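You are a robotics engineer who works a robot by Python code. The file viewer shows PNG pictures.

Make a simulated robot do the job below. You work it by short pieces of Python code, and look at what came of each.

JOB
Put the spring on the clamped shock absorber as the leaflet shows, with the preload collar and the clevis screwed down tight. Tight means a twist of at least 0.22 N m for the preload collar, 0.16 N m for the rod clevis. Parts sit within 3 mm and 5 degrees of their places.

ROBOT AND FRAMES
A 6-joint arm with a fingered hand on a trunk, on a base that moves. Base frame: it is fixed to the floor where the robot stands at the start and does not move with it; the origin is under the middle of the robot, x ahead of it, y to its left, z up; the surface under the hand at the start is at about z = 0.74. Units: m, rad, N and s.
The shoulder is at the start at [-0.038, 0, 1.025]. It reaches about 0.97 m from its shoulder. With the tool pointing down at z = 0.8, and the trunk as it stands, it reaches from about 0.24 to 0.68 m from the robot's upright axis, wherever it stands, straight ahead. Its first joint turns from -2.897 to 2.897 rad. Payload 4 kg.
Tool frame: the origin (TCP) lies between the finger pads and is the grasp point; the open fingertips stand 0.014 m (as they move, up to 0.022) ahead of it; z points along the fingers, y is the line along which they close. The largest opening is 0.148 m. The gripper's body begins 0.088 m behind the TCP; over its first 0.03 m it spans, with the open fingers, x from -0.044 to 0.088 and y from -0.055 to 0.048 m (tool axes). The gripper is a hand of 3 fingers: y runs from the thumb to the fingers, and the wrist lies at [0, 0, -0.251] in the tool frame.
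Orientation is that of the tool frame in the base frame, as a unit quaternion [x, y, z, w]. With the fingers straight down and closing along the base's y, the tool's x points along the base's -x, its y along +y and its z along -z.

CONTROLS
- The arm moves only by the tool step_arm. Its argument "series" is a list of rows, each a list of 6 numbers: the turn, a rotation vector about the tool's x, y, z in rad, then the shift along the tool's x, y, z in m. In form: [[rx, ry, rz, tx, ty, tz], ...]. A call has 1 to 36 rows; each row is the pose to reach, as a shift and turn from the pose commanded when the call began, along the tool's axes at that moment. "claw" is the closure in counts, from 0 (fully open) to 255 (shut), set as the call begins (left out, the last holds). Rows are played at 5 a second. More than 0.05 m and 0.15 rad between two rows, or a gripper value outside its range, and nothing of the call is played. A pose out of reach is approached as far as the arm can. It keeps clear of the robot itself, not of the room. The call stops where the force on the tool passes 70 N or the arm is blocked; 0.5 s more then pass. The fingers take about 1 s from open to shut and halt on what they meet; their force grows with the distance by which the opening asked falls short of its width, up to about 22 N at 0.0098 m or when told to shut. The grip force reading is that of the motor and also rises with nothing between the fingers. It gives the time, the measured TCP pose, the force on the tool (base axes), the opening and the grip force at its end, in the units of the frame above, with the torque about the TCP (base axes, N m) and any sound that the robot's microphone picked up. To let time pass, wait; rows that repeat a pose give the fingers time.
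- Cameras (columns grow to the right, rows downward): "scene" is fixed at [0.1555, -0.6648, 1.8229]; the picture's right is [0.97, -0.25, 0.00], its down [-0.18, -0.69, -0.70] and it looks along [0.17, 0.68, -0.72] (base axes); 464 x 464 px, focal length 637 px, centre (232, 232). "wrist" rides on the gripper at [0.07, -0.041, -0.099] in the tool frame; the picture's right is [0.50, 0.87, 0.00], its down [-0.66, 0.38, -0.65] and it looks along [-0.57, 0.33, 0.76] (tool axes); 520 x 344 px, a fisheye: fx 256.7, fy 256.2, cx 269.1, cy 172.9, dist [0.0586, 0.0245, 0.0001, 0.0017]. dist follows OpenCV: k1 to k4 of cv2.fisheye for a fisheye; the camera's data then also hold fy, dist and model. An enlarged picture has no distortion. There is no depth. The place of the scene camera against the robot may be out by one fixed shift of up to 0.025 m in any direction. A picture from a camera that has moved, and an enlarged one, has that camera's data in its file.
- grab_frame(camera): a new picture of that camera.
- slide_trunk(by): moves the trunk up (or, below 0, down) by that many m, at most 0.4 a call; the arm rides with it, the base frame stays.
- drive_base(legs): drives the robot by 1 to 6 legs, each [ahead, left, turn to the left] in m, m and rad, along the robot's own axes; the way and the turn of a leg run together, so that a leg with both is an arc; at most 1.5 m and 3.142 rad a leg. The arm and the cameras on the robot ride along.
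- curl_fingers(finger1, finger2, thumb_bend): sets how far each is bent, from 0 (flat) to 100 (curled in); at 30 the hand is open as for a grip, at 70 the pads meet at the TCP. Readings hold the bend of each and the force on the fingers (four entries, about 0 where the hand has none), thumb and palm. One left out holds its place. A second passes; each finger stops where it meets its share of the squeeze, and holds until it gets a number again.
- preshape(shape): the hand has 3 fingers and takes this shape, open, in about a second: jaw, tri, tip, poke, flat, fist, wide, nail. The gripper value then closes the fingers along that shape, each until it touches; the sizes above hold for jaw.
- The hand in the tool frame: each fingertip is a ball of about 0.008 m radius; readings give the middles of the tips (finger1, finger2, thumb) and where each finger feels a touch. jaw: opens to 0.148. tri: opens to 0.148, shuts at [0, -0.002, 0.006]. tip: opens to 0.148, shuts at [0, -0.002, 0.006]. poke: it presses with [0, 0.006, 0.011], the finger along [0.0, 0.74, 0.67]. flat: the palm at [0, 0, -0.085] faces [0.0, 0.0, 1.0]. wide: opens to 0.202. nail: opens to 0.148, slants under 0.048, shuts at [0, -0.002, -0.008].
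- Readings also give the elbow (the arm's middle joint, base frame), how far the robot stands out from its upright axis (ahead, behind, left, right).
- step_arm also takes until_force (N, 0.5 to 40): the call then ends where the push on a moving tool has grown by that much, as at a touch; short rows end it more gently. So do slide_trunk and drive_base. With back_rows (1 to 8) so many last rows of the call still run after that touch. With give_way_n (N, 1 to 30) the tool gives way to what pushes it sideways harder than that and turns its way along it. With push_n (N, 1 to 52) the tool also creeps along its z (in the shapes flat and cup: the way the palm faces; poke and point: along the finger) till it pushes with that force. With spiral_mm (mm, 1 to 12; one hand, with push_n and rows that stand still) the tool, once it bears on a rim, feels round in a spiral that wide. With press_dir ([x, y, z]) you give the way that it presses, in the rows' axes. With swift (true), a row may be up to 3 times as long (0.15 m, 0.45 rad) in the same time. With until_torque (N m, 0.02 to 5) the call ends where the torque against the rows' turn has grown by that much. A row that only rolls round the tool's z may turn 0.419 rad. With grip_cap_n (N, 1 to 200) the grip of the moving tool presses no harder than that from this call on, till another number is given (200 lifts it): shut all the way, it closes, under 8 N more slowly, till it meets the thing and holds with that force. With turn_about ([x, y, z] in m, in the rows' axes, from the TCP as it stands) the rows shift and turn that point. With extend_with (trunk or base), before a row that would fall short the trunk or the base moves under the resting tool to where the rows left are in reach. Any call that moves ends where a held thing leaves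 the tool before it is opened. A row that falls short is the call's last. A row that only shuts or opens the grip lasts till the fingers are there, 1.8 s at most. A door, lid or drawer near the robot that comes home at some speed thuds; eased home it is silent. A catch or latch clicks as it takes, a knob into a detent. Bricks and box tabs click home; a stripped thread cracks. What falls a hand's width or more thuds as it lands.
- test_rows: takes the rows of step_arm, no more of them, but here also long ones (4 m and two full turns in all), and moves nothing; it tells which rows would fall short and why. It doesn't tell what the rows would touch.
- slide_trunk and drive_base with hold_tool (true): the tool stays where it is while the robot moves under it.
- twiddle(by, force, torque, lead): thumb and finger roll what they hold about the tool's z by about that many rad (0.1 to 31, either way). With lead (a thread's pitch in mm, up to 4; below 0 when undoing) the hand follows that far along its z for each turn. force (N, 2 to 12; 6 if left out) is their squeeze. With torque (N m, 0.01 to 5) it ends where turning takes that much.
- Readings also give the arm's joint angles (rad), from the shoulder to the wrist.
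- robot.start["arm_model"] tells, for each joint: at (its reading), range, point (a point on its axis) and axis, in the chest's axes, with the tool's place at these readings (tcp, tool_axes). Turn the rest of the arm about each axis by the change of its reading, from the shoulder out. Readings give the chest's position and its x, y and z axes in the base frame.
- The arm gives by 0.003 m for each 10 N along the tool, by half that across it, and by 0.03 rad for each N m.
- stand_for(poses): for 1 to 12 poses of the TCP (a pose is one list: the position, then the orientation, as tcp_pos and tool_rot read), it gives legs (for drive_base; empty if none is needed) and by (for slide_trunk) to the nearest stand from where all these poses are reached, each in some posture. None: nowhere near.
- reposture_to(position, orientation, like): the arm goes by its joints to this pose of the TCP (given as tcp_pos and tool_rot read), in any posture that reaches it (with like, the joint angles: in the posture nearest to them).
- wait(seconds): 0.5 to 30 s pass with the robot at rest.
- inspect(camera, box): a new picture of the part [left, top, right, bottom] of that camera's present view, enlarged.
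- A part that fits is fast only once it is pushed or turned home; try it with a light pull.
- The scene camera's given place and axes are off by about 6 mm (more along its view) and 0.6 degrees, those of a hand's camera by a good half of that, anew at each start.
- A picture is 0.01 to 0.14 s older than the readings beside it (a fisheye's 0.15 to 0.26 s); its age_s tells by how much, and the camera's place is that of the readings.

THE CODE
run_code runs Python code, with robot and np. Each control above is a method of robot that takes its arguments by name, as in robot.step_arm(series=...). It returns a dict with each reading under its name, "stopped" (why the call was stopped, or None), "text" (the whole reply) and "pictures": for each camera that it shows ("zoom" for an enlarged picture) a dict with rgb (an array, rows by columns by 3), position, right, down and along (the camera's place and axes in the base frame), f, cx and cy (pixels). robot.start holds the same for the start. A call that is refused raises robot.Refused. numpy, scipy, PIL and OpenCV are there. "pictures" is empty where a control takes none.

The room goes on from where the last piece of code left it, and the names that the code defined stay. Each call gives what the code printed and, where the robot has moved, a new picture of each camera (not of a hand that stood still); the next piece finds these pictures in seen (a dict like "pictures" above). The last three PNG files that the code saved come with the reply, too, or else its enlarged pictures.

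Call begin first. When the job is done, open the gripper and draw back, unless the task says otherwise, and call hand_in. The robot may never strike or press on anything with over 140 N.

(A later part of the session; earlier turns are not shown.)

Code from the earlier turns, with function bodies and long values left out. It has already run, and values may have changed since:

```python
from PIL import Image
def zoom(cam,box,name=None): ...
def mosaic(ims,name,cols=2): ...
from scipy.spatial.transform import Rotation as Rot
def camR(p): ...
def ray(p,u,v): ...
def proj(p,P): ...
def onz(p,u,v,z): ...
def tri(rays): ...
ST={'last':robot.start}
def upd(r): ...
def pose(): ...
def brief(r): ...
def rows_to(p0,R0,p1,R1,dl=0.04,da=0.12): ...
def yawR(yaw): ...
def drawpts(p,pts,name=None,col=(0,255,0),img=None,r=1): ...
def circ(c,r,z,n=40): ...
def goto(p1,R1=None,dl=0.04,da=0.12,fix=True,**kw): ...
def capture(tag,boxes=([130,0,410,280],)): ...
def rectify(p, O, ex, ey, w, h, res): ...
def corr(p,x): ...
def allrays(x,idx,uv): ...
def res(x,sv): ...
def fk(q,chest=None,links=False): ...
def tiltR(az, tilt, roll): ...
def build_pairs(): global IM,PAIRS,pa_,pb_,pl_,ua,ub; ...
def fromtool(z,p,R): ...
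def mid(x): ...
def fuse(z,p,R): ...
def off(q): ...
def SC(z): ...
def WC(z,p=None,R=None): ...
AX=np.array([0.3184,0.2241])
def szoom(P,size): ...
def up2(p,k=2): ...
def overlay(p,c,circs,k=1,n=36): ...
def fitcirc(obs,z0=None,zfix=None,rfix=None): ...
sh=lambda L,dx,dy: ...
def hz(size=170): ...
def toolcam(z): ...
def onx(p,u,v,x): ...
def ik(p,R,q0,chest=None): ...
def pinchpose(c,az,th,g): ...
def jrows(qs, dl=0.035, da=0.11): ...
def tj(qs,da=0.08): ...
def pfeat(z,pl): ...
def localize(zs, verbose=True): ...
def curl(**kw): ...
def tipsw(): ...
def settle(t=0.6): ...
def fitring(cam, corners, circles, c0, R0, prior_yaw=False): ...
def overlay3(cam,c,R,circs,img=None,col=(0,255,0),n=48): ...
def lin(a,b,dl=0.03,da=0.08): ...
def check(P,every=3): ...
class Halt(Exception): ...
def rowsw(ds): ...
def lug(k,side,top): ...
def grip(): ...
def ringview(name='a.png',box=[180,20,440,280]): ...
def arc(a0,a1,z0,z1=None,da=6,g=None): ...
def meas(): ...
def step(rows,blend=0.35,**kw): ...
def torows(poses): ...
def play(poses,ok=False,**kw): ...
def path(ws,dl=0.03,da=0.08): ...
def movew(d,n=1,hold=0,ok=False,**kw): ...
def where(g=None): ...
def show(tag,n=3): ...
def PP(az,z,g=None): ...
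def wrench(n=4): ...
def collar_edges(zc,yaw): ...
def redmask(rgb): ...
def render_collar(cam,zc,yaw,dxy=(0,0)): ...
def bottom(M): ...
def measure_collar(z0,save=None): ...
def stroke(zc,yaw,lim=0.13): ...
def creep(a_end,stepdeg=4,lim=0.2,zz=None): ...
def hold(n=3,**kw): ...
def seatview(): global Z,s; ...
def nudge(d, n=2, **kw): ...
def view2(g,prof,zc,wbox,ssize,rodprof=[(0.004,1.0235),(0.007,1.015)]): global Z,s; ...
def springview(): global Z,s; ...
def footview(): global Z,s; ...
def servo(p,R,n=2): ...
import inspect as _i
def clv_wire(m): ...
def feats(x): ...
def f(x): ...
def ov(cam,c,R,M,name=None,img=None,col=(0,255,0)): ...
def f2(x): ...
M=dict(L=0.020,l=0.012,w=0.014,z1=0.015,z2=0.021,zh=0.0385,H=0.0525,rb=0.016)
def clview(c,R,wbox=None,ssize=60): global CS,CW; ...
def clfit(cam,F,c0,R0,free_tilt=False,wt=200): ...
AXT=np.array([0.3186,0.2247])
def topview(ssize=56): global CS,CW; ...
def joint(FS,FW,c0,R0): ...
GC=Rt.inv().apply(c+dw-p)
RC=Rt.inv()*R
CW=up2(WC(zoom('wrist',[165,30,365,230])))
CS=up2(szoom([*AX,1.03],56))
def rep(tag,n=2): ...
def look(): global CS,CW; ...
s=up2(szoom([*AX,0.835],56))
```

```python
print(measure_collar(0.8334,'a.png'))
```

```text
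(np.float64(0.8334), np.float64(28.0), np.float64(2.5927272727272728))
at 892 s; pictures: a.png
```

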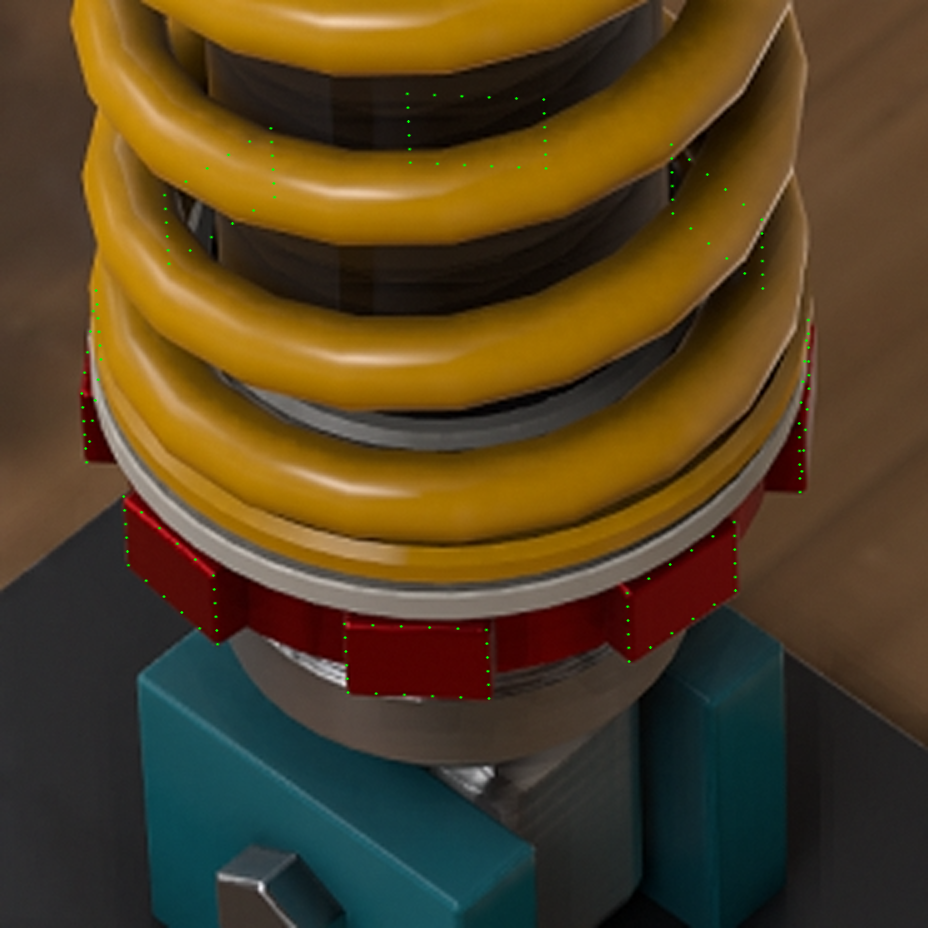

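```python
TURN=dict(total=0.0)
def turnstep(deg,corr=np.zeros(3),g=None,da=6,lim=None,nh=3):
    # clockwise (seen from above) for deg>0, about the vertical through the held part's axis
    g=GC if g is None else g
    p,R=ST['cmd'];A=p+R.apply(g);n=max(1,int(np.ceil(abs(deg)/da)));P=[]
    for i in range(n):
        a=np.radians(deg)*(i+1)/n;Q=Rot.from_euler('z',-a)
        P.append((A+Q.apply(p-A)+np.array([0,0,-0.0015*a/(2*np.pi)])+np.array(corr)*min(1,(i+1)/min(n,2)),Q*R))
    y0=pose()[1]
    kw={'until_torque':lim} if lim else {}
    r=step(torows(P+[P[-1]]*nh),blend=0,**kw)
    TURN['total']+=-np.degrees((pose()[1]*y0.inv()).as_rotvec()[2])
    return r
def line(r):
    p,Rt=meas();F=np.array(r.get('mean force',r['ft_force']));T=np.array(r['ft_torque']);tz=T[2]+np.cross(p-np.r_[AXT,p[2]],F)[2]
    print('%6.1f'%TURN['total'],'F',np.round(F,1),'T',T,'tz %.3f'%tz,'fing',r['finger forces'][:2],r['finger forces'][4],'bot',np.round((p+Rt.apply(GC)-np.r_[AX,1.016])*1000,1),'j7',r['joint angles'][-1],r['stopped'] or '',r.get('sound',''))
    return F,tz
def screw(deg,stepdeg=20,fz=1.5,lim=0.12,g=None):
    F=np.array(ST['last'].get('mean force',[0,0,fz]),float);done=0
    while abs(done)<abs(deg)-0.5:
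        d=np.sign(deg)*min(stepdeg,abs(deg)-abs(done))
        c=np.clip(np.array([F[0]*0.00028,F[1]*0.00028,(F[2]-fz)*0.00022]),-0.001,0.001)
        r=turnstep(d,c,g=g,lim=lim);done+=d
        F,tz=line(r)
        if r['stopped'] or abs(tz)>lim or np.linalg.norm(F)>9: return True
    return False
print(screw(160)); grip(); look()
```

```text
20.0 F [-1.3 -1.3  1.5] T [-0.02 -0.02  0.02] tz 0.023 fing [11.3, 12.3] 1.7 bot [-0.3 -0.4  7.1] j7 0.393  
  40.3 F [-2.   0.8  2.7] T [-0.02  0.    0.04] tz 0.038 fing [12.2, 12.2] 2.1 bot [ 0. -1.  7.] j7 0.75  
  60.0 F [0.4 2.3 1.2] T [ 0.02 -0.05  0.03] tz 0.027 fing [12.8, 11.2] 1.6 bot [ 0.  -1.8  6.8] j7 1.089  
  80.3 F [ 0.2 -0.3  2.3] T [-0.04 -0.06  0.03] tz 0.030 fing [12.6, 12.5] 0.8 bot [-0.4 -0.7  6.4] j7 1.454  
 100.0 F [ 0.8 -0.3  0.2] T [ 0.   -0.04  0.01] tz 0.009 fing [12.1, 11.5] 0.4 bot [-0.6 -0.1  8. ] j7 1.803  
 120.3 F [ 0.3 -0.6  2.2] T [0.   0.01 0.06] tz 0.060 fing [12.0, 11.6] 0.7 bot [-1.  0.  7.] j7 2.157  
 140.4 F [ 0.  -0.6 -0.2] T [ 0.   -0.01  0.05] tz 0.049 fing [12.0, 11.6] 0.5 bot [-0.3 -0.2  7.5] j7 2.496  
 160.0 F [-0.2 -0.  -0.3] T [-0.05  0.01  0.03] tz 0.030 fing [10.0, 10.0] 2.8 bot [-0.7  0.2  6.5] j7 2.833  
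False
904.0 [0.3202, 0.2256, 1.0451] F [10.0, 10.0] [2.8, 0.0] [[0.0249, 0.0099, 0.0052], [-0.0259, 0.0097, 0.0052], [-0.0006, -0.0186, 0.0029]] [[0.0193, 0.0094, 0.0053], [-0.0202, 0.0105, 0.0048], [0.0005, -0.0118, 0.0025]] [-0.15, -0.05, -0.32]
[0.318  0.2248 1.022 ] [  0.2612   0.1236 124.1804]
at 904 s; pictures: scene, wrist, a.png, b.png, c.png
```

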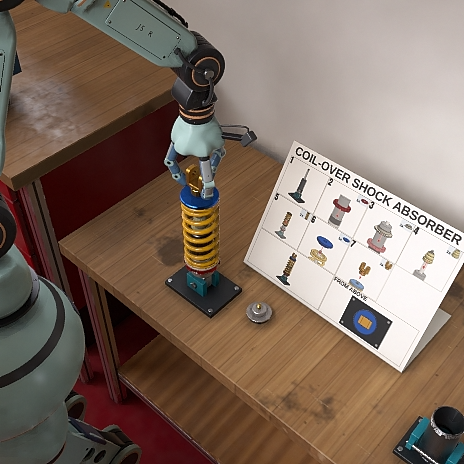

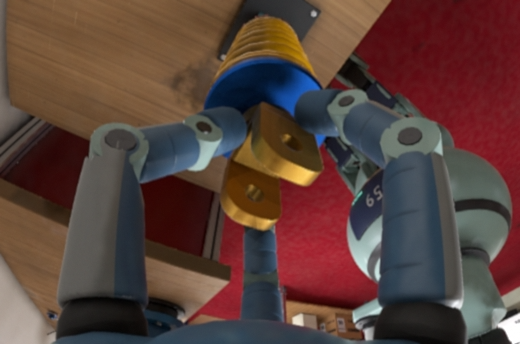

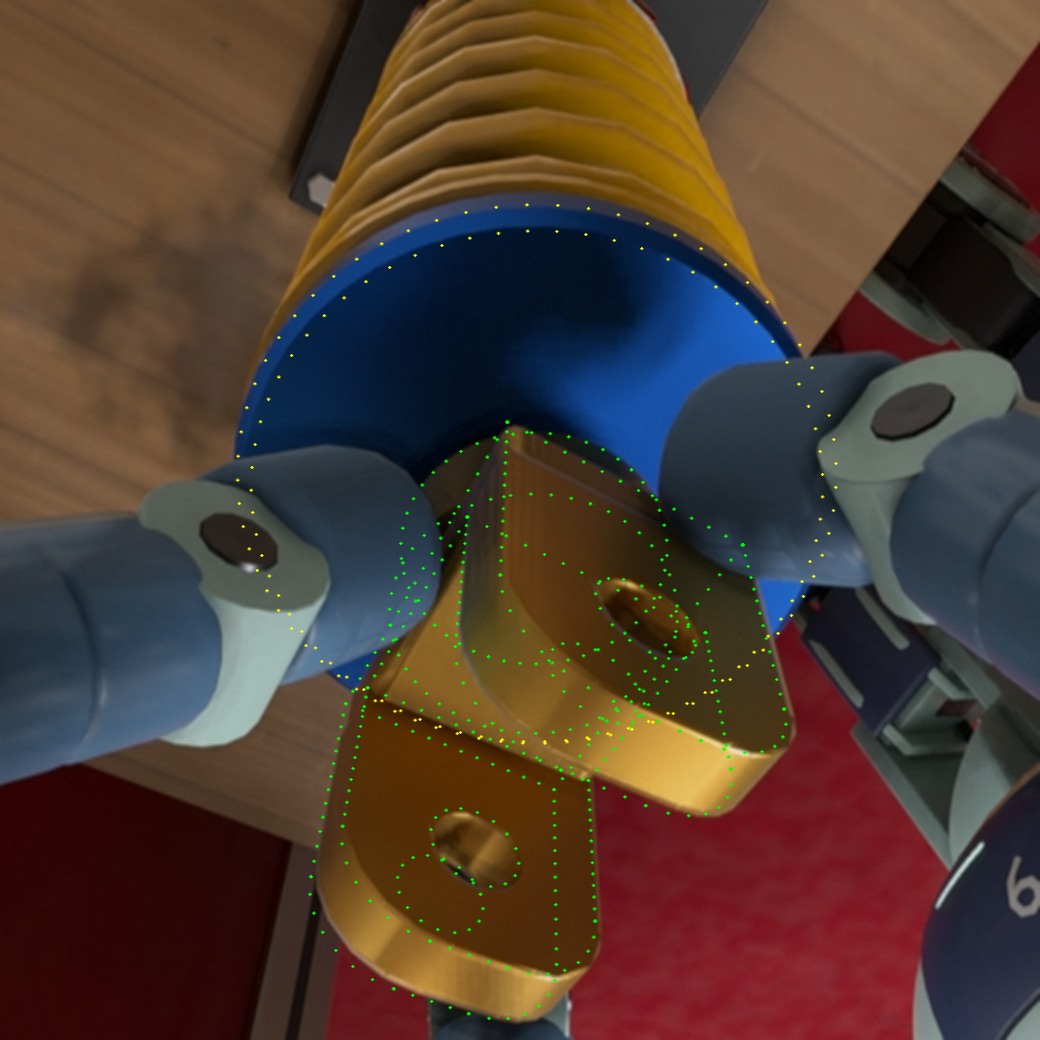

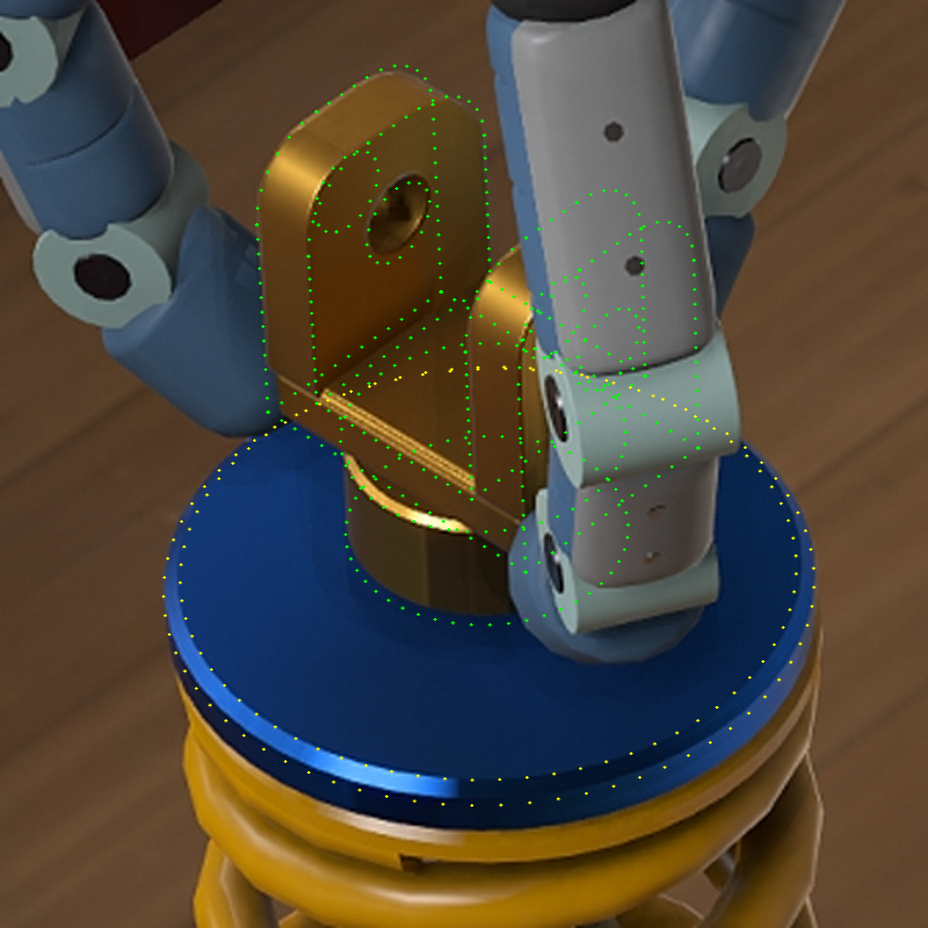

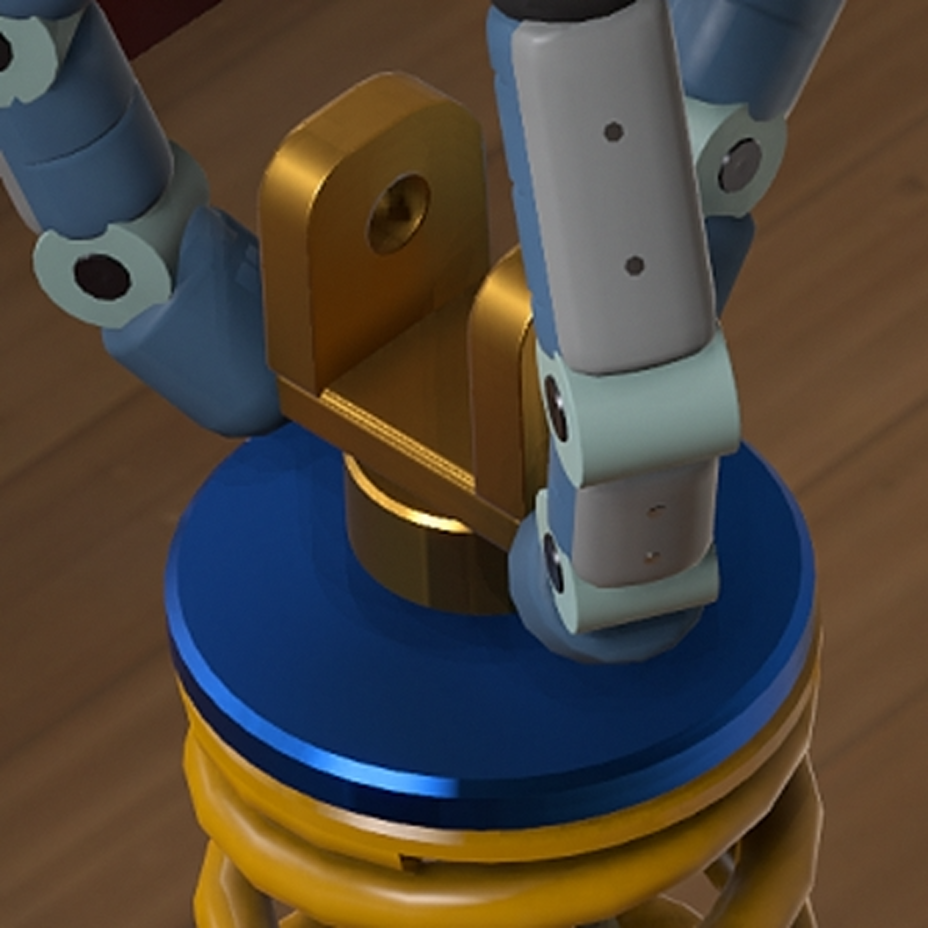

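```python
nudge([0,0,0.001],2); rep('pull1',3)
nudge([0,0,0.001],2); rep('pull2',3)
s=up2(szoom([*AX,1.03],56)); Image.fromarray(s['rgb']).save('a.png')
nudge([0,0,-0.002],2); rep('back',3)
```

```text
pull1 F [-0.8  1.6 -1.3] T [0.02 0.04 0.  ] tz 0.007 fing [10.5, 11.7] 2.7 bot [-0.4 -0.7  7.4] j7 2.829 
pull2 F [ 0.   0.4 -0.2] T [ 0.01 -0.    0.02] tz 0.018 fing [11.3, 11.7] 1.8 bot [-0.5 -0.2  7.4] j7 2.831 
back F [-0.7  0.2  2.4] T [-0.01  0.04  0.02] tz 0.017 fing [12.0, 12.6] 1.2 bot [-0.4 -0.3  6.4] j7 2.831
at 911 s; pictures: scene, wrist, a.png
```

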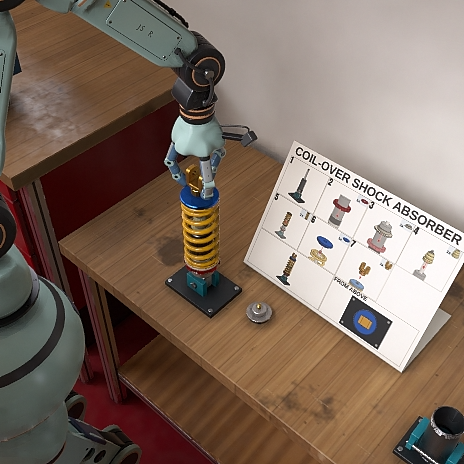

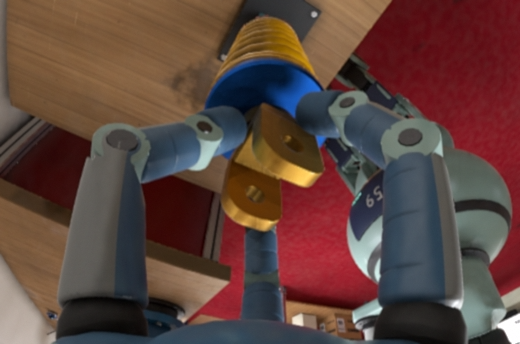

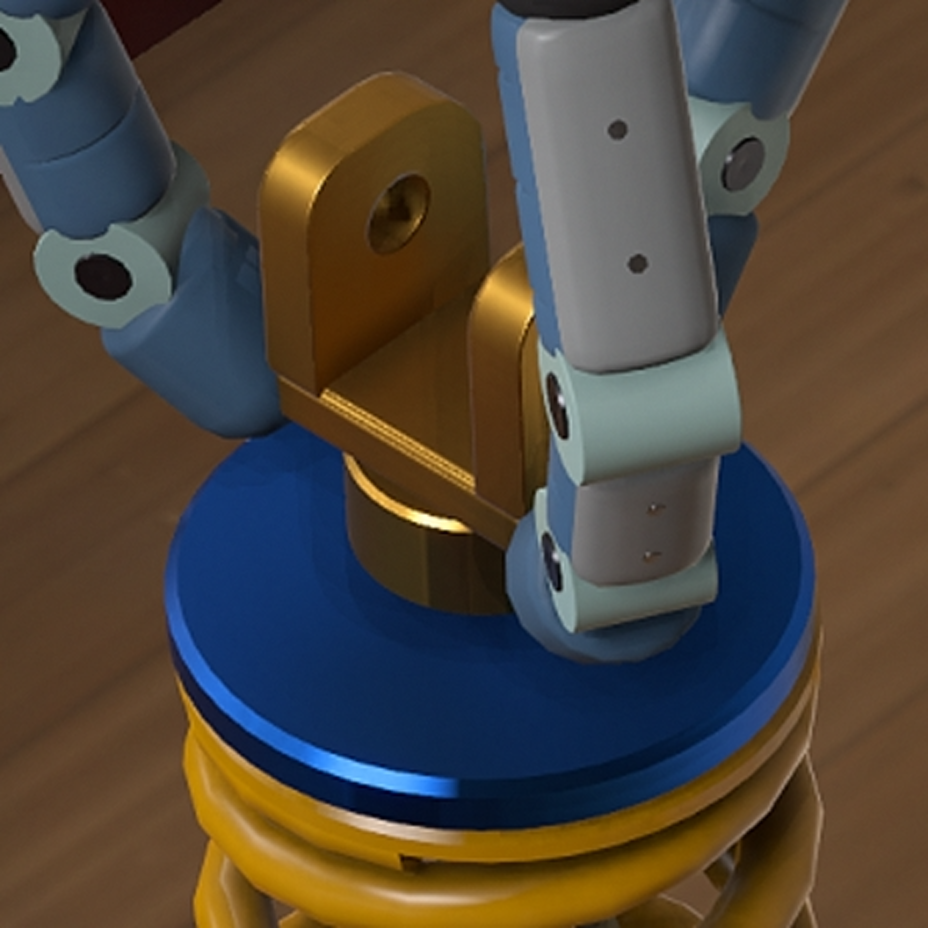

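```python
up=0
for i in range(4):
    nudge([0,0,0.0012],2); up+=0.0012; F,T,tz=rep('pull',2)
    if F[2]<-3.2: break
s=up2(szoom([*AX,1.03],56)); Image.fromarray(s['rgb']).save('a.png')
nudge([0,0,-up+0.0012],2); rep('back',3)
```

```text
pull F [0.1 0.1 0.2] T [0.   0.01 0.03] tz 0.030 fing [12.0, 12.2] 1.0 bot [-0.5  0.   6.9] j7 2.833 
pull F [ 0.2  0.2 -2.6] T [ 0.   -0.03  0.  ] tz 0.006 fing [11.8, 12.1] 0.8 bot [0.2 0.1 7.4] j7 2.841 
pull F [-1.1 -0.8 -2.5] T [ 0.   -0.03 -0.01] tz -0.012 fing [9.8, 9.5] 2.5 bot [-0.1 -0.   7.5] j7 2.841 
pull F [-2.   0.8 -6.1] T [ 0.08 -0.01  0.  ] tz 0.007 fing [9.7, 11.3] 1.6 bot [ 1.1 -0.6  8.3] j7 2.838 
back F [0.4 0.9 2.5] T [ 0.02  0.02 -0.01] tz -0.007 fing [11.3, 11.9] 1.4 bot [ 0.2 -0.5  7.6] j7 2.841
at 921 s; pictures: scene, wrist, a.png
```

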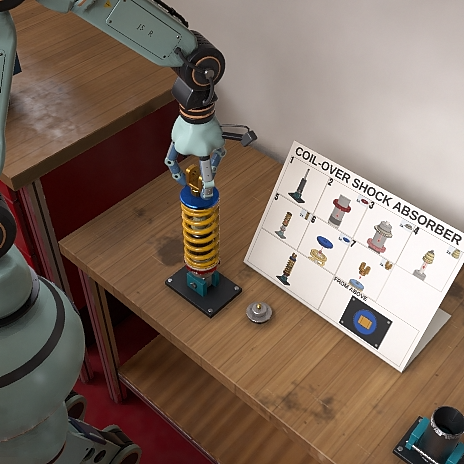

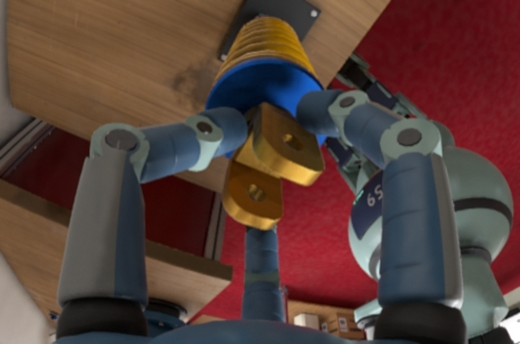

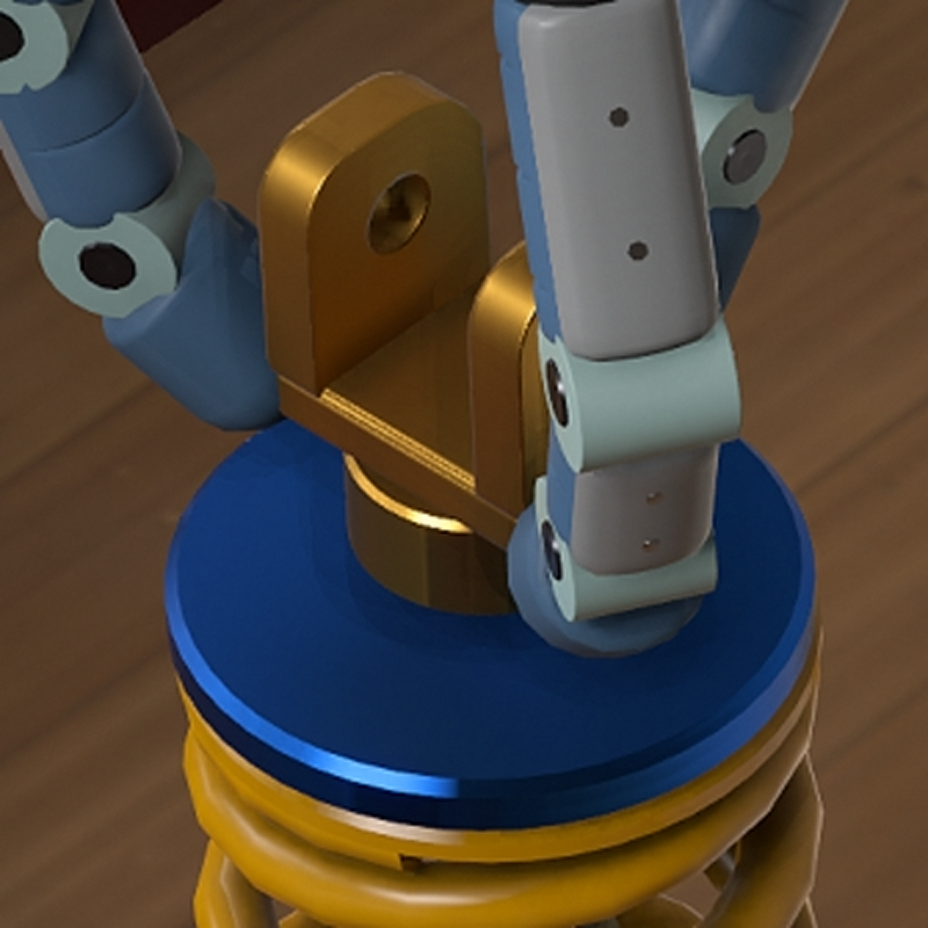

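```python
A=np.array([0.3182,0.2238]); Z0=1.0467  # TCP height at TURN total 0
def zt(): return Z0-0.0015*TURN['total']/360
def handpose(yawdeg,offy,z):
    R=yawR(np.radians(yawdeg)); return (np.r_[A,z]-R.apply([-0.0003,offy,0]),R)
def hyaw(): 
    x=pose()[1].apply([0,1,0]); return np.degrees(np.arctan2(x[1],x[0]))-90
def null(fz=0.0,n=2,k=0.0003):
    for i in range(n):
        F=np.array(ST['last']['mean force']);
        if np.hypot(*F[:2])<1.0 and abs(F[2]-fz)<1.2: break
        d=np.clip(np.array([F[0],F[1],F[2]-fz])*k,-0.0015,0.0015)
        p,R=ST['cmd'];r=step(torows([(p+d,R)]*4),blend=0)
def regrip(back=180,cap=10,claw=222):
    global GC
    y=hyaw()+CY['slip']
    null(0,1); hold(3,claw=125)
    ST['cmd']=meas()
    n=int(np.ceil(back/12)); P=[handpose(y+back*(i+1)/n,0.002+0.003*(i+1)/n,zt()) for i in range(n)]
    play(P+[P[-1]]*2); servo(*P[-1],n=1)
    hold(3,claw=170,grip_cap_n=6); hold(4,claw=192); null(0,1)
    hold(4,claw=claw,grip_cap_n=cap); null(0,2); grip()
    p,R=meas(); GC=R.inv().apply(np.r_[A,p[2]-0.0231]-p); print('GC',np.round(GC*1000,1),'yaw %.1f'%hyaw())
CY=dict(slip=0.9)
regrip(); line(ST['last'])
s=up2(szoom([*AX,1.03],56)); Image.fromarray(s['rgb']).save('a.png')
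```

```text
934.0 [0.3169, 0.2226, 1.0443] F [7.7, 9.8] [2.3, 0.0] [[0.0248, 0.0131, 0.0048], [-0.0267, 0.0123, 0.0055], [-0.0003, -0.0194, 0.0027]] [[0.0203, 0.0124, 0.0053], [-0.0201, 0.0114, 0.0063], [0.0003, -0.0133, 0.0057]] [3.04, 0.26, 0.27]
GC [ 0.2  2.  23.1] yaw -55.9
 160.0 F [3.  0.3 0.3] T [-0.02 -0.02 -0.04] tz -0.034 fing [7.7, 9.8] 2.3 bot [-0.2 -0.3  5.5] j7 -0.33
at 934 s; pictures: scene, wrist, a.png
```

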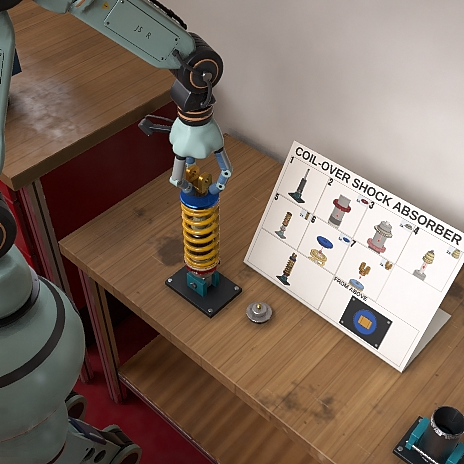

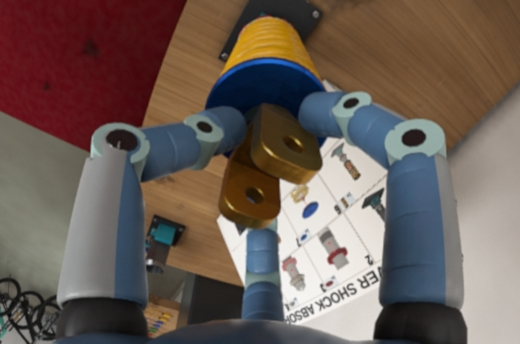

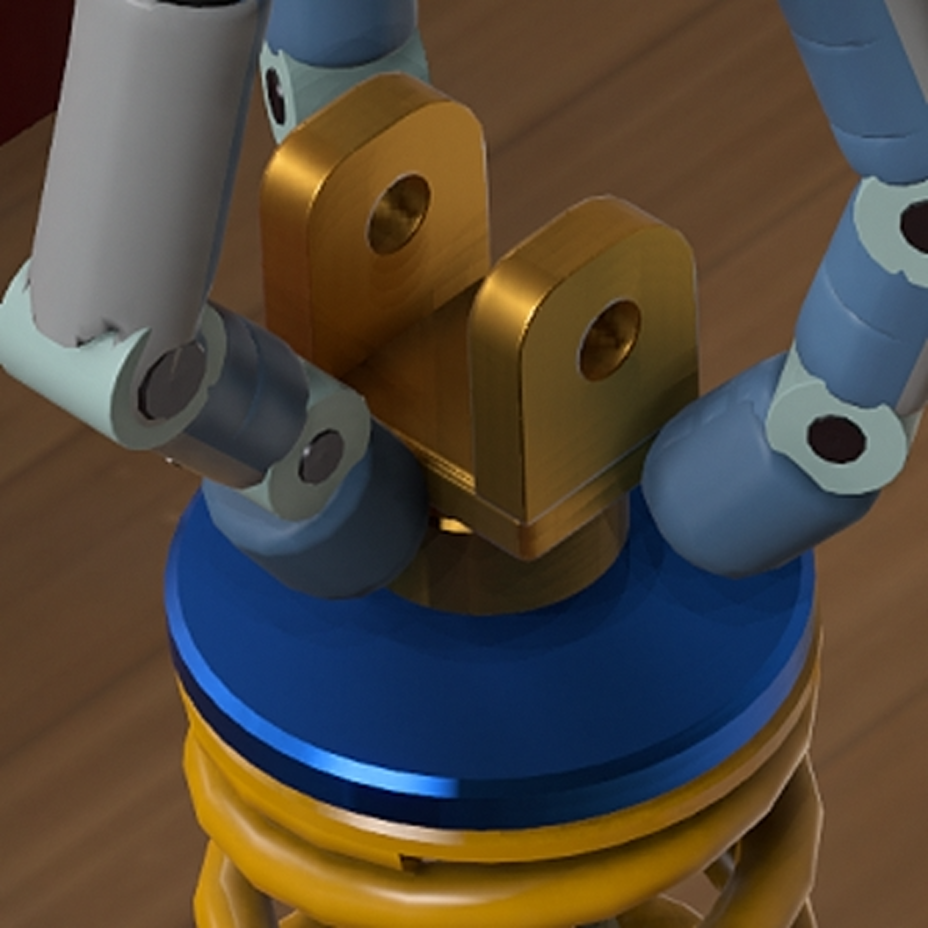

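```python
def sunk(name='a.png'):
    s=up2(szoom([*AX,1.03],56)); Image.fromarray(s['rgb']).save(name)
    im=s['rgb'].astype(float); d=(im[:,:,2]-im[:,:,0])
    out=[]
    for u in (450,470,490,510):
        col=d[590:720,u-4:u+5].mean(1); lo=np.median(col[:8]); i=np.argmax(col>12); out.append(590+i)
    return out
print(sunk())
hit=screw(90,stepdeg=30,fz=1.0)
for k in range(2):
    if hit: break
    regrip(); hit=screw(180,stepdeg=30,fz=1.0); print(sunk())
print(hit,TURN)
```

```text
[np.int64(612), np.int64(615), np.int64(615), np.int64(613)]
 190.2 F [ 2.3 -0.3  0. ] T [-0.01  0.02  0.02] tz 0.023 fing [9.2, 9.9] 1.7 bot [-0.2 -0.   5.9] j7 0.197  
 219.9 F [ 0.3 -0.1 -0.2] T [ 0.01 -0.02  0.  ] tz 0.000 fing [5.1, 5.8] 0.4 bot [ 0.5 -0.1  6.3] j7 0.721 stopped in row 8: the held thing left the tool; the commanded pose is now the measured one 
True {'total': np.float64(219.89403372456542)}
at 938 s; pictures: scene, wrist, a.png
```

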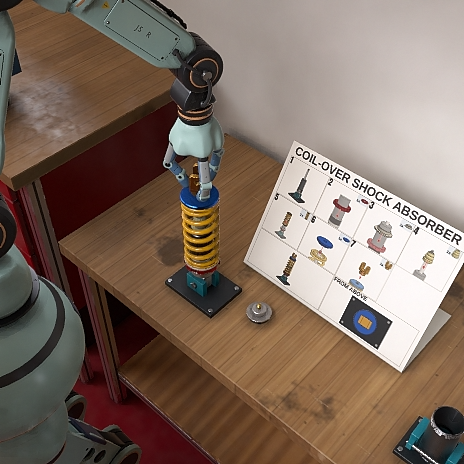

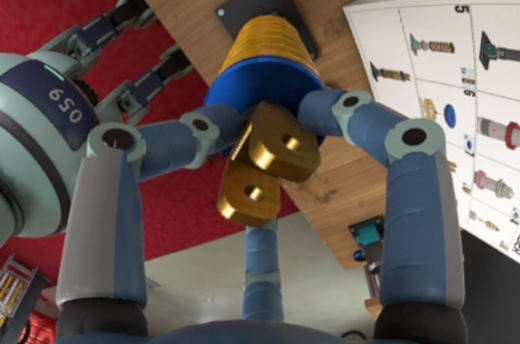

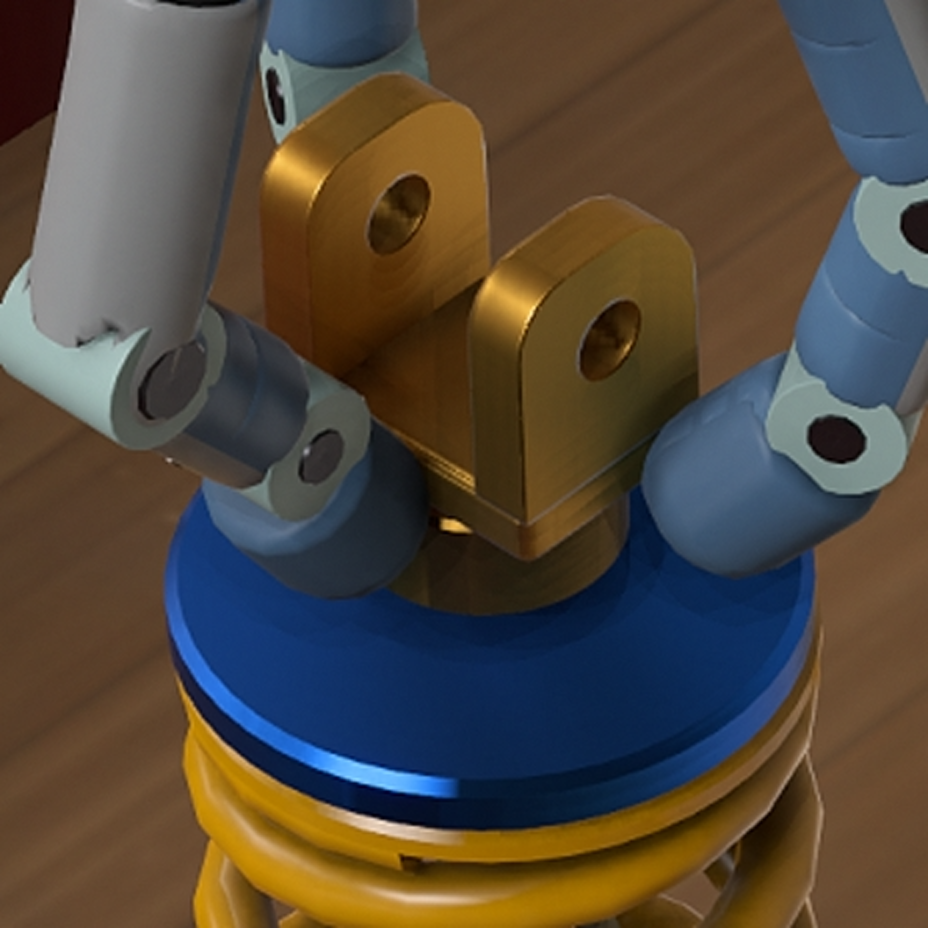

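```python
grip(); look(); print(sunk('c.png'))
```

```text
937.6 [0.3169, 0.225, 1.0453] F [5.1, 5.8] [0.4, 0.0] [[0.0256, 0.0123, 0.0053], [-0.026, 0.0119, 0.0059], [-0.0007, -0.0206, 0.0049]] [[0.0201, 0.0115, 0.0052], [-0.0199, 0.0117, 0.0069], [-0.0003, -0.0135, 0.0065]] [0.32, -0.11, -0.23]
[0.3188 0.2243 1.0222] [  -0.106    -0.1315 -115.034 ]
[np.int64(590), np.int64(590), np.int64(590), np.int64(590)]
at 938 s; pictures: a.png, b.png, c.png
```

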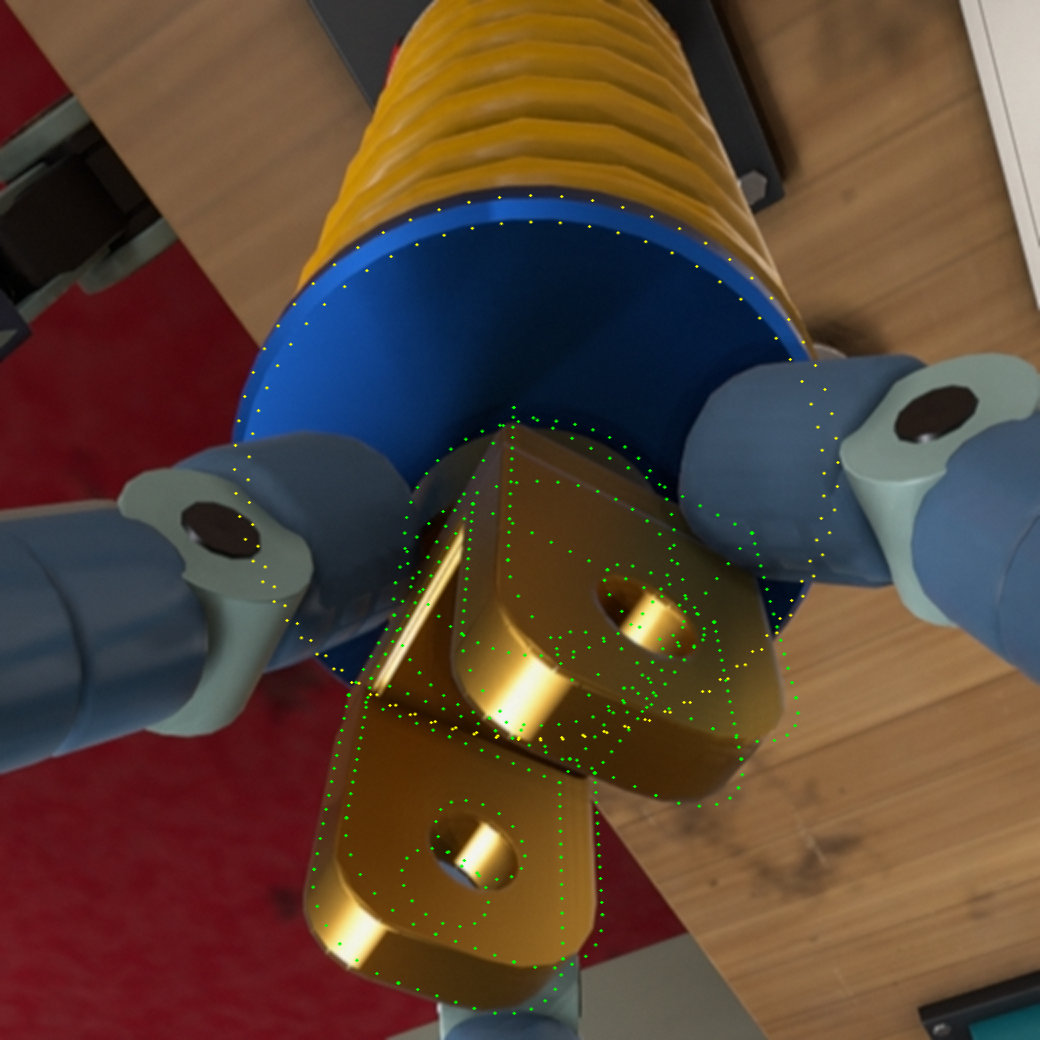

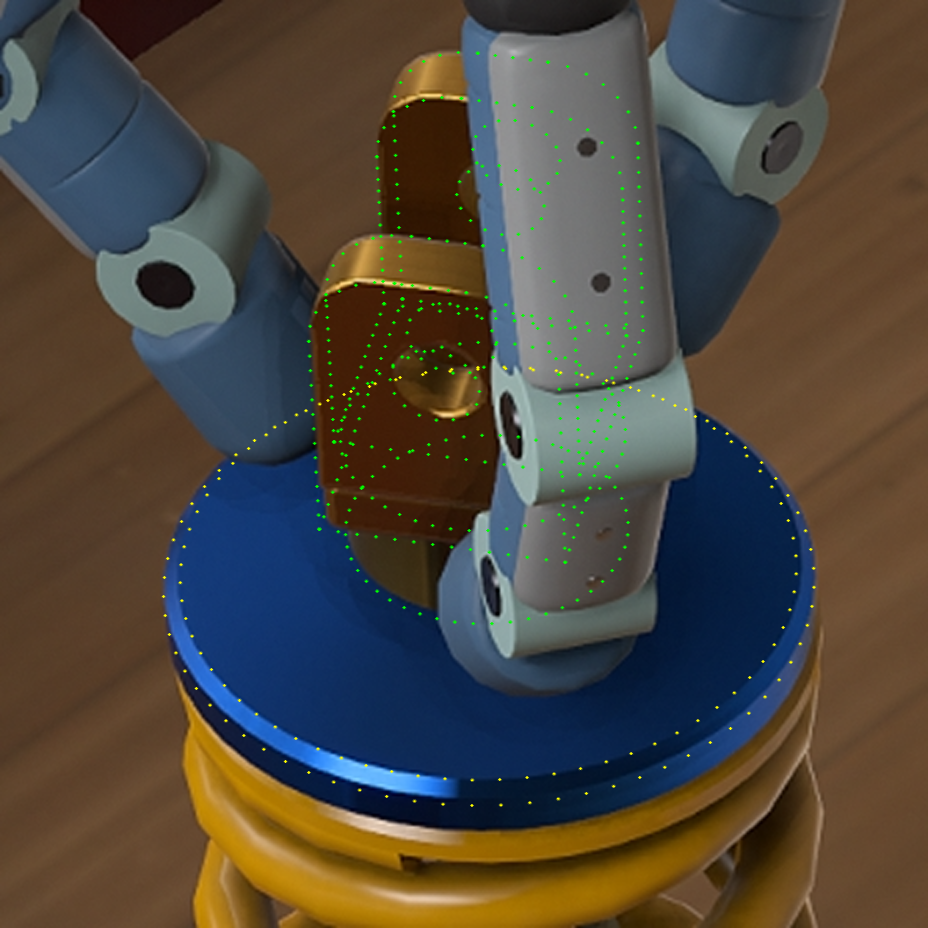

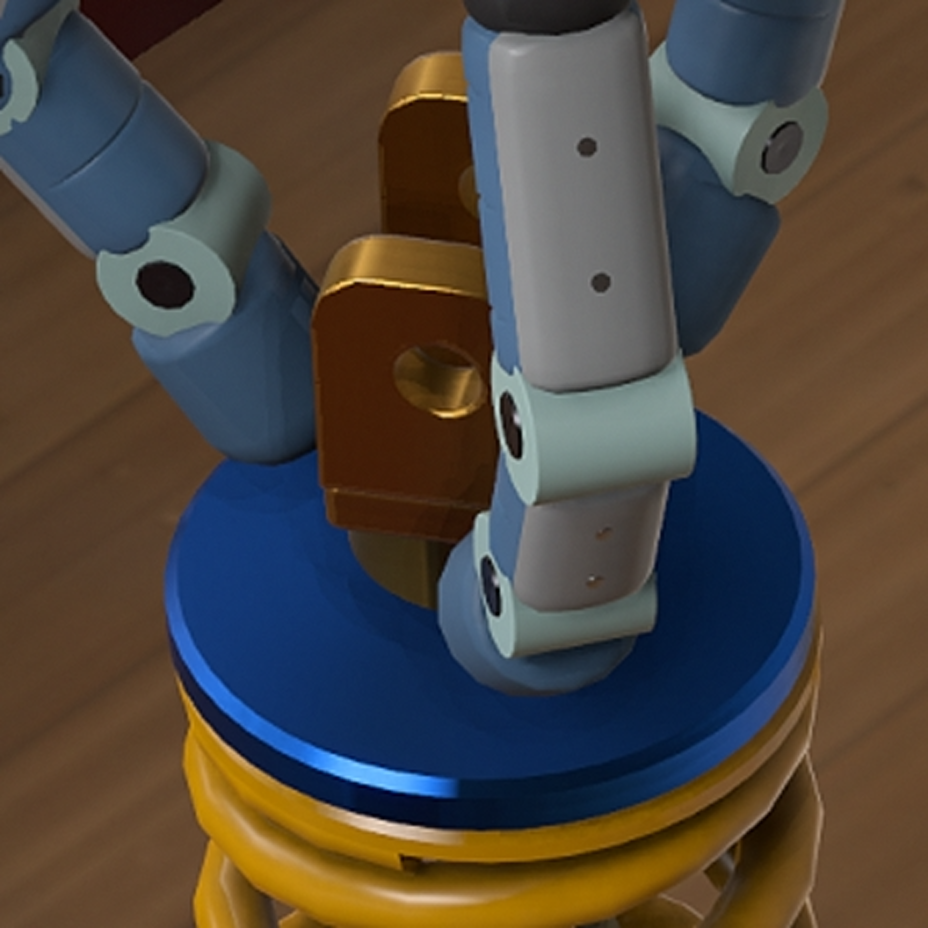

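```python
def screw(deg,stepdeg=30,fz=1.0,lim=0.12,da=6,claw=222):
    F=np.array(ST['last'].get('mean force',[0,0,fz]),float);t0=TURN['total']
    while abs(TURN['total']-t0)<abs(deg)-1.5:
        d=np.sign(deg)*min(stepdeg,abs(deg)-abs(TURN['total']-t0))
        c=np.clip(np.array([F[0]*0.00028,F[1]*0.00028,(F[2]-fz)*0.00022]),-0.001,0.001)
        r=turnstep(d,c,lim=lim,da=da)
        F,tz=line(r)
        if r['stopped'] and 'left the tool' in r['stopped'] and min(r['finger forces'][:2])>2.5:
            hold(3,claw=claw,ok=True); F=np.array(ST['last'].get('mean force',[0,0,fz]),float); continue
        if r['stopped'] or abs(tz)>lim or np.linalg.norm(F)>9: return True
    return False
hold(3,claw=222,ok=True); grip()
hit=screw(30)
for k in range(2):
    if hit: break
    regrip(); hit=screw(90); print(sunk())
    if not hit: hit=screw(90)
print(hit,TURN)
```

```text
938.3 [0.317, 0.225, 1.0453] F [5.5, 6.0] [0.5, 0.0] [[0.0256, 0.0123, 0.0053], [-0.026, 0.0119, 0.0059], [-0.0007, -0.0206, 0.0049]] [[0.0204, 0.0115, 0.0046], [-0.0203, 0.0119, 0.0067], [-0.0002, -0.0138, 0.0063]] [0.58, -0.78, 0.24]
 249.7 F [ 1.5 -0.2  0.3] T [ 0.01  0.   -0.02] tz -0.019 fing [5.2, 5.6] 0.3 bot [ 0.1 -1.   6.2] j7 1.234 stopped in row 8: the held thing left the tool; the commanded pose is now the measured one 
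STOP stopped in row 3: the held thing left the tool; the commanded pose is now the measured one
963.3 [0.3199, 0.2224, 1.0441] F [8.1, 7.9] [0.5, 0.0] [[0.0255, 0.0109, 0.0049], [-0.0252, 0.0113, 0.0053], [-0.0001, -0.0191, 0.0037]] [[0.0206, 0.0112, 0.0045], [-0.0197, 0.0114, 0.0052], [0.0005, -0.0131, 0.0055]] [-0.96, 1.28, 0.1]
GC [ 0.4  2.4 23.1] yaw 35.0
 279.7 F [ 0.9 -0.8 -0.1] T [-0.03  0.01  0.04] tz 0.042 fing [8.0, 8.9] 1.4 bot [-0.7  0.8  4.6] j7 -1.396  
 309.3 F [ 2.4 -0.6  0.4] T [-0.01 -0.04  0.03] tz 0.035 fing [8.0, 9.8] 0.9 bot [-0.6  1.3  4.9] j7 -0.878  
 339.7 F [1.5 2.4 2.8] T [ 0.05 -0.05  0.05] tz 0.048 fing [9.1, 8.2] 0.8 bot [0.  0.4 3.3] j7 -0.346  
[np.int64(616), np.int64(619), np.int64(619), np.int64(618)]
 369.6 F [-0.  -0.1 -0. ] T [-0.02  0.02  0.03] tz 0.030 fing [8.4, 8.5] 1.2 bot [0.8 0.4 3.9] j7 0.178  
 399.3 F [ 1.2 -0.6  0.1] T [0.03 0.04 0.05] tz 0.050 fing [8.1, 8.4] 0.7 bot [1.5 0.3 4.8] j7 0.695  
 429.4 F [-0.3 -2.4 -0.3] T [-0.02  0.02  0.04] tz 0.042 fing [7.7, 9.2] 0.6 bot [1.2 0.6 4.3] j7 1.216  
997.0 [0.3183, 0.2231, 1.0432] F [7.4, 8.7] [0.6, 0.0] [[0.0259, 0.0113, 0.0042], [-0.0253, 0.0104, 0.0052], [-0.0002, -0.0197, 0.003]] [[0.0197, 0.0107, 0.0047], [-0.0214, 0.0103, 0.0055], [0.0004, -0.013, 0.005]] [-1.01, 2.28, 0.1]
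GC [-0.9  1.1 23.1] yaw 36.0
 459.2 F [-0.9  0.4  0.2] T [-0.01  0.01  0.06] tz 0.058 fing [8.0, 7.4] 0.8 bot [0.1 0.1 3.8] j7 -1.426  
 489.5 F [-0.3  2.9 -0.3] T [0.03 0.01 0.03] tz 0.026 fing [8.9, 7.6] 0.6 bot [ 0.2 -0.8  3.8] j7 -0.894  
 519.2 F [-0.4  0.3 -2.8] T [-0.02  0.02  0.06] tz 0.059 fing [8.3, 8.2] 1.1 bot [ 0.8 -0.3  3.8] j7 -0.367  
[np.int64(620), np.int64(623), np.int64(624), np.int64(622)]
 549.0 F [-0.  -0.2  0.2] T [-0.04  0.01  0.04] tz 0.040 fing [8.7, 8.7] 1.5 bot [0.5 0.2 4. ] j7 0.145  
 579.0 F [-0.3 -0.9  0.3] T [-0.02 -0.03  0.05] tz 0.051 fing [8.0, 10.0] 1.6 bot [-0.4  0.3  2.9] j7 0.679  
 609.1 F [2.  0.  2.6] T [ 0.   -0.03  0.03] tz 0.028 fing [9.7, 8.6] 0.9 bot [-1.1  0.4  2.7] j7 1.208  
False {'total': np.float64(609.1127654408789)}
at 1009 s; pictures: scene, wrist, a.png
```

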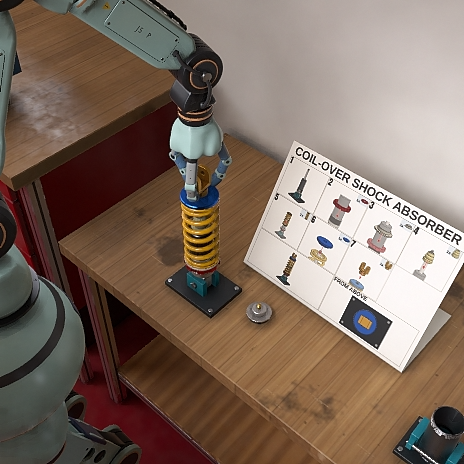

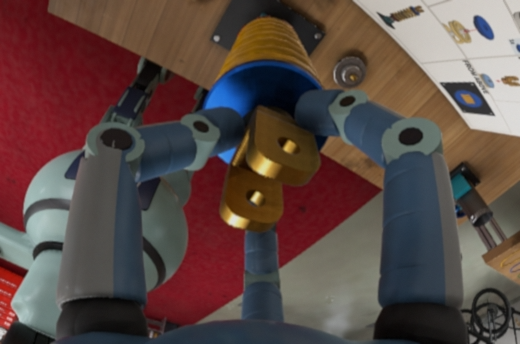

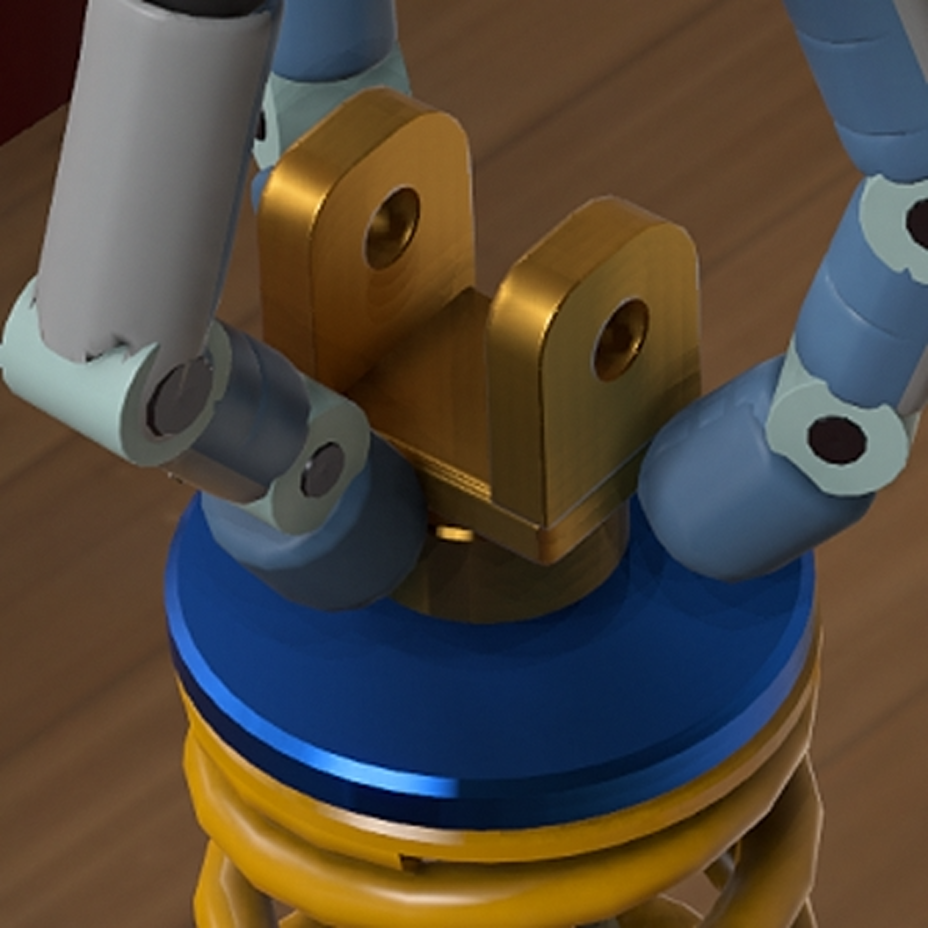

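```python
Z0=1.0467+0.003
def line(r):
    p,Rt=meas();F=np.array(r.get('mean force',r['ft_force']));T=np.array(r['ft_torque']);tz=T[2]+np.cross(p-np.r_[A,p[2]],F)[2]
    print('%6.1f'%TURN['total'],'F',np.round(F,1),'tz %.3f'%tz,'fing',r['finger forces'][:2],r['finger forces'][4],'z %.4f'%p[2],'j7',r['joint angles'][-1],r['stopped'] or '',r.get('sound',''))
    return F,tz
CY['slip']=0
for k in range(4):
    regrip(cap=13,claw=228); hit=screw(90,claw=228); print(sunk('abca'[k]+'.png'))
    if not hit: hit=screw(90,claw=228)
    if hit: break
print(hit,TURN)
```

```text
Traceback (most recent call last):
  File "code128", line 8, in <module>
    regrip(cap=13,claw=228); hit=screw(90,claw=228); print(sunk('abca'[k]+'.png'))
    ~~~~~~^^^^^^^^^^^^^^^^^
  File "code124", line 19, in regrip
    play(P+[P[-1]]*2); servo(*P[-1],n=1)
    ~~~~^^^^^^^^^^^^^
  File "code57", line 22, in play
    r=step(torows(ch),**kw)
  File "code57", line 6, in step
    r=upd(robot.step_arm(series=rows,**kw))
          ~~~~~~~~~~~~~~^^^^^^^^^^^^^^^^^^
Refused: row 1 steps farther than a row can; nothing moved
at 1012 s; pictures: scene, wrist
```

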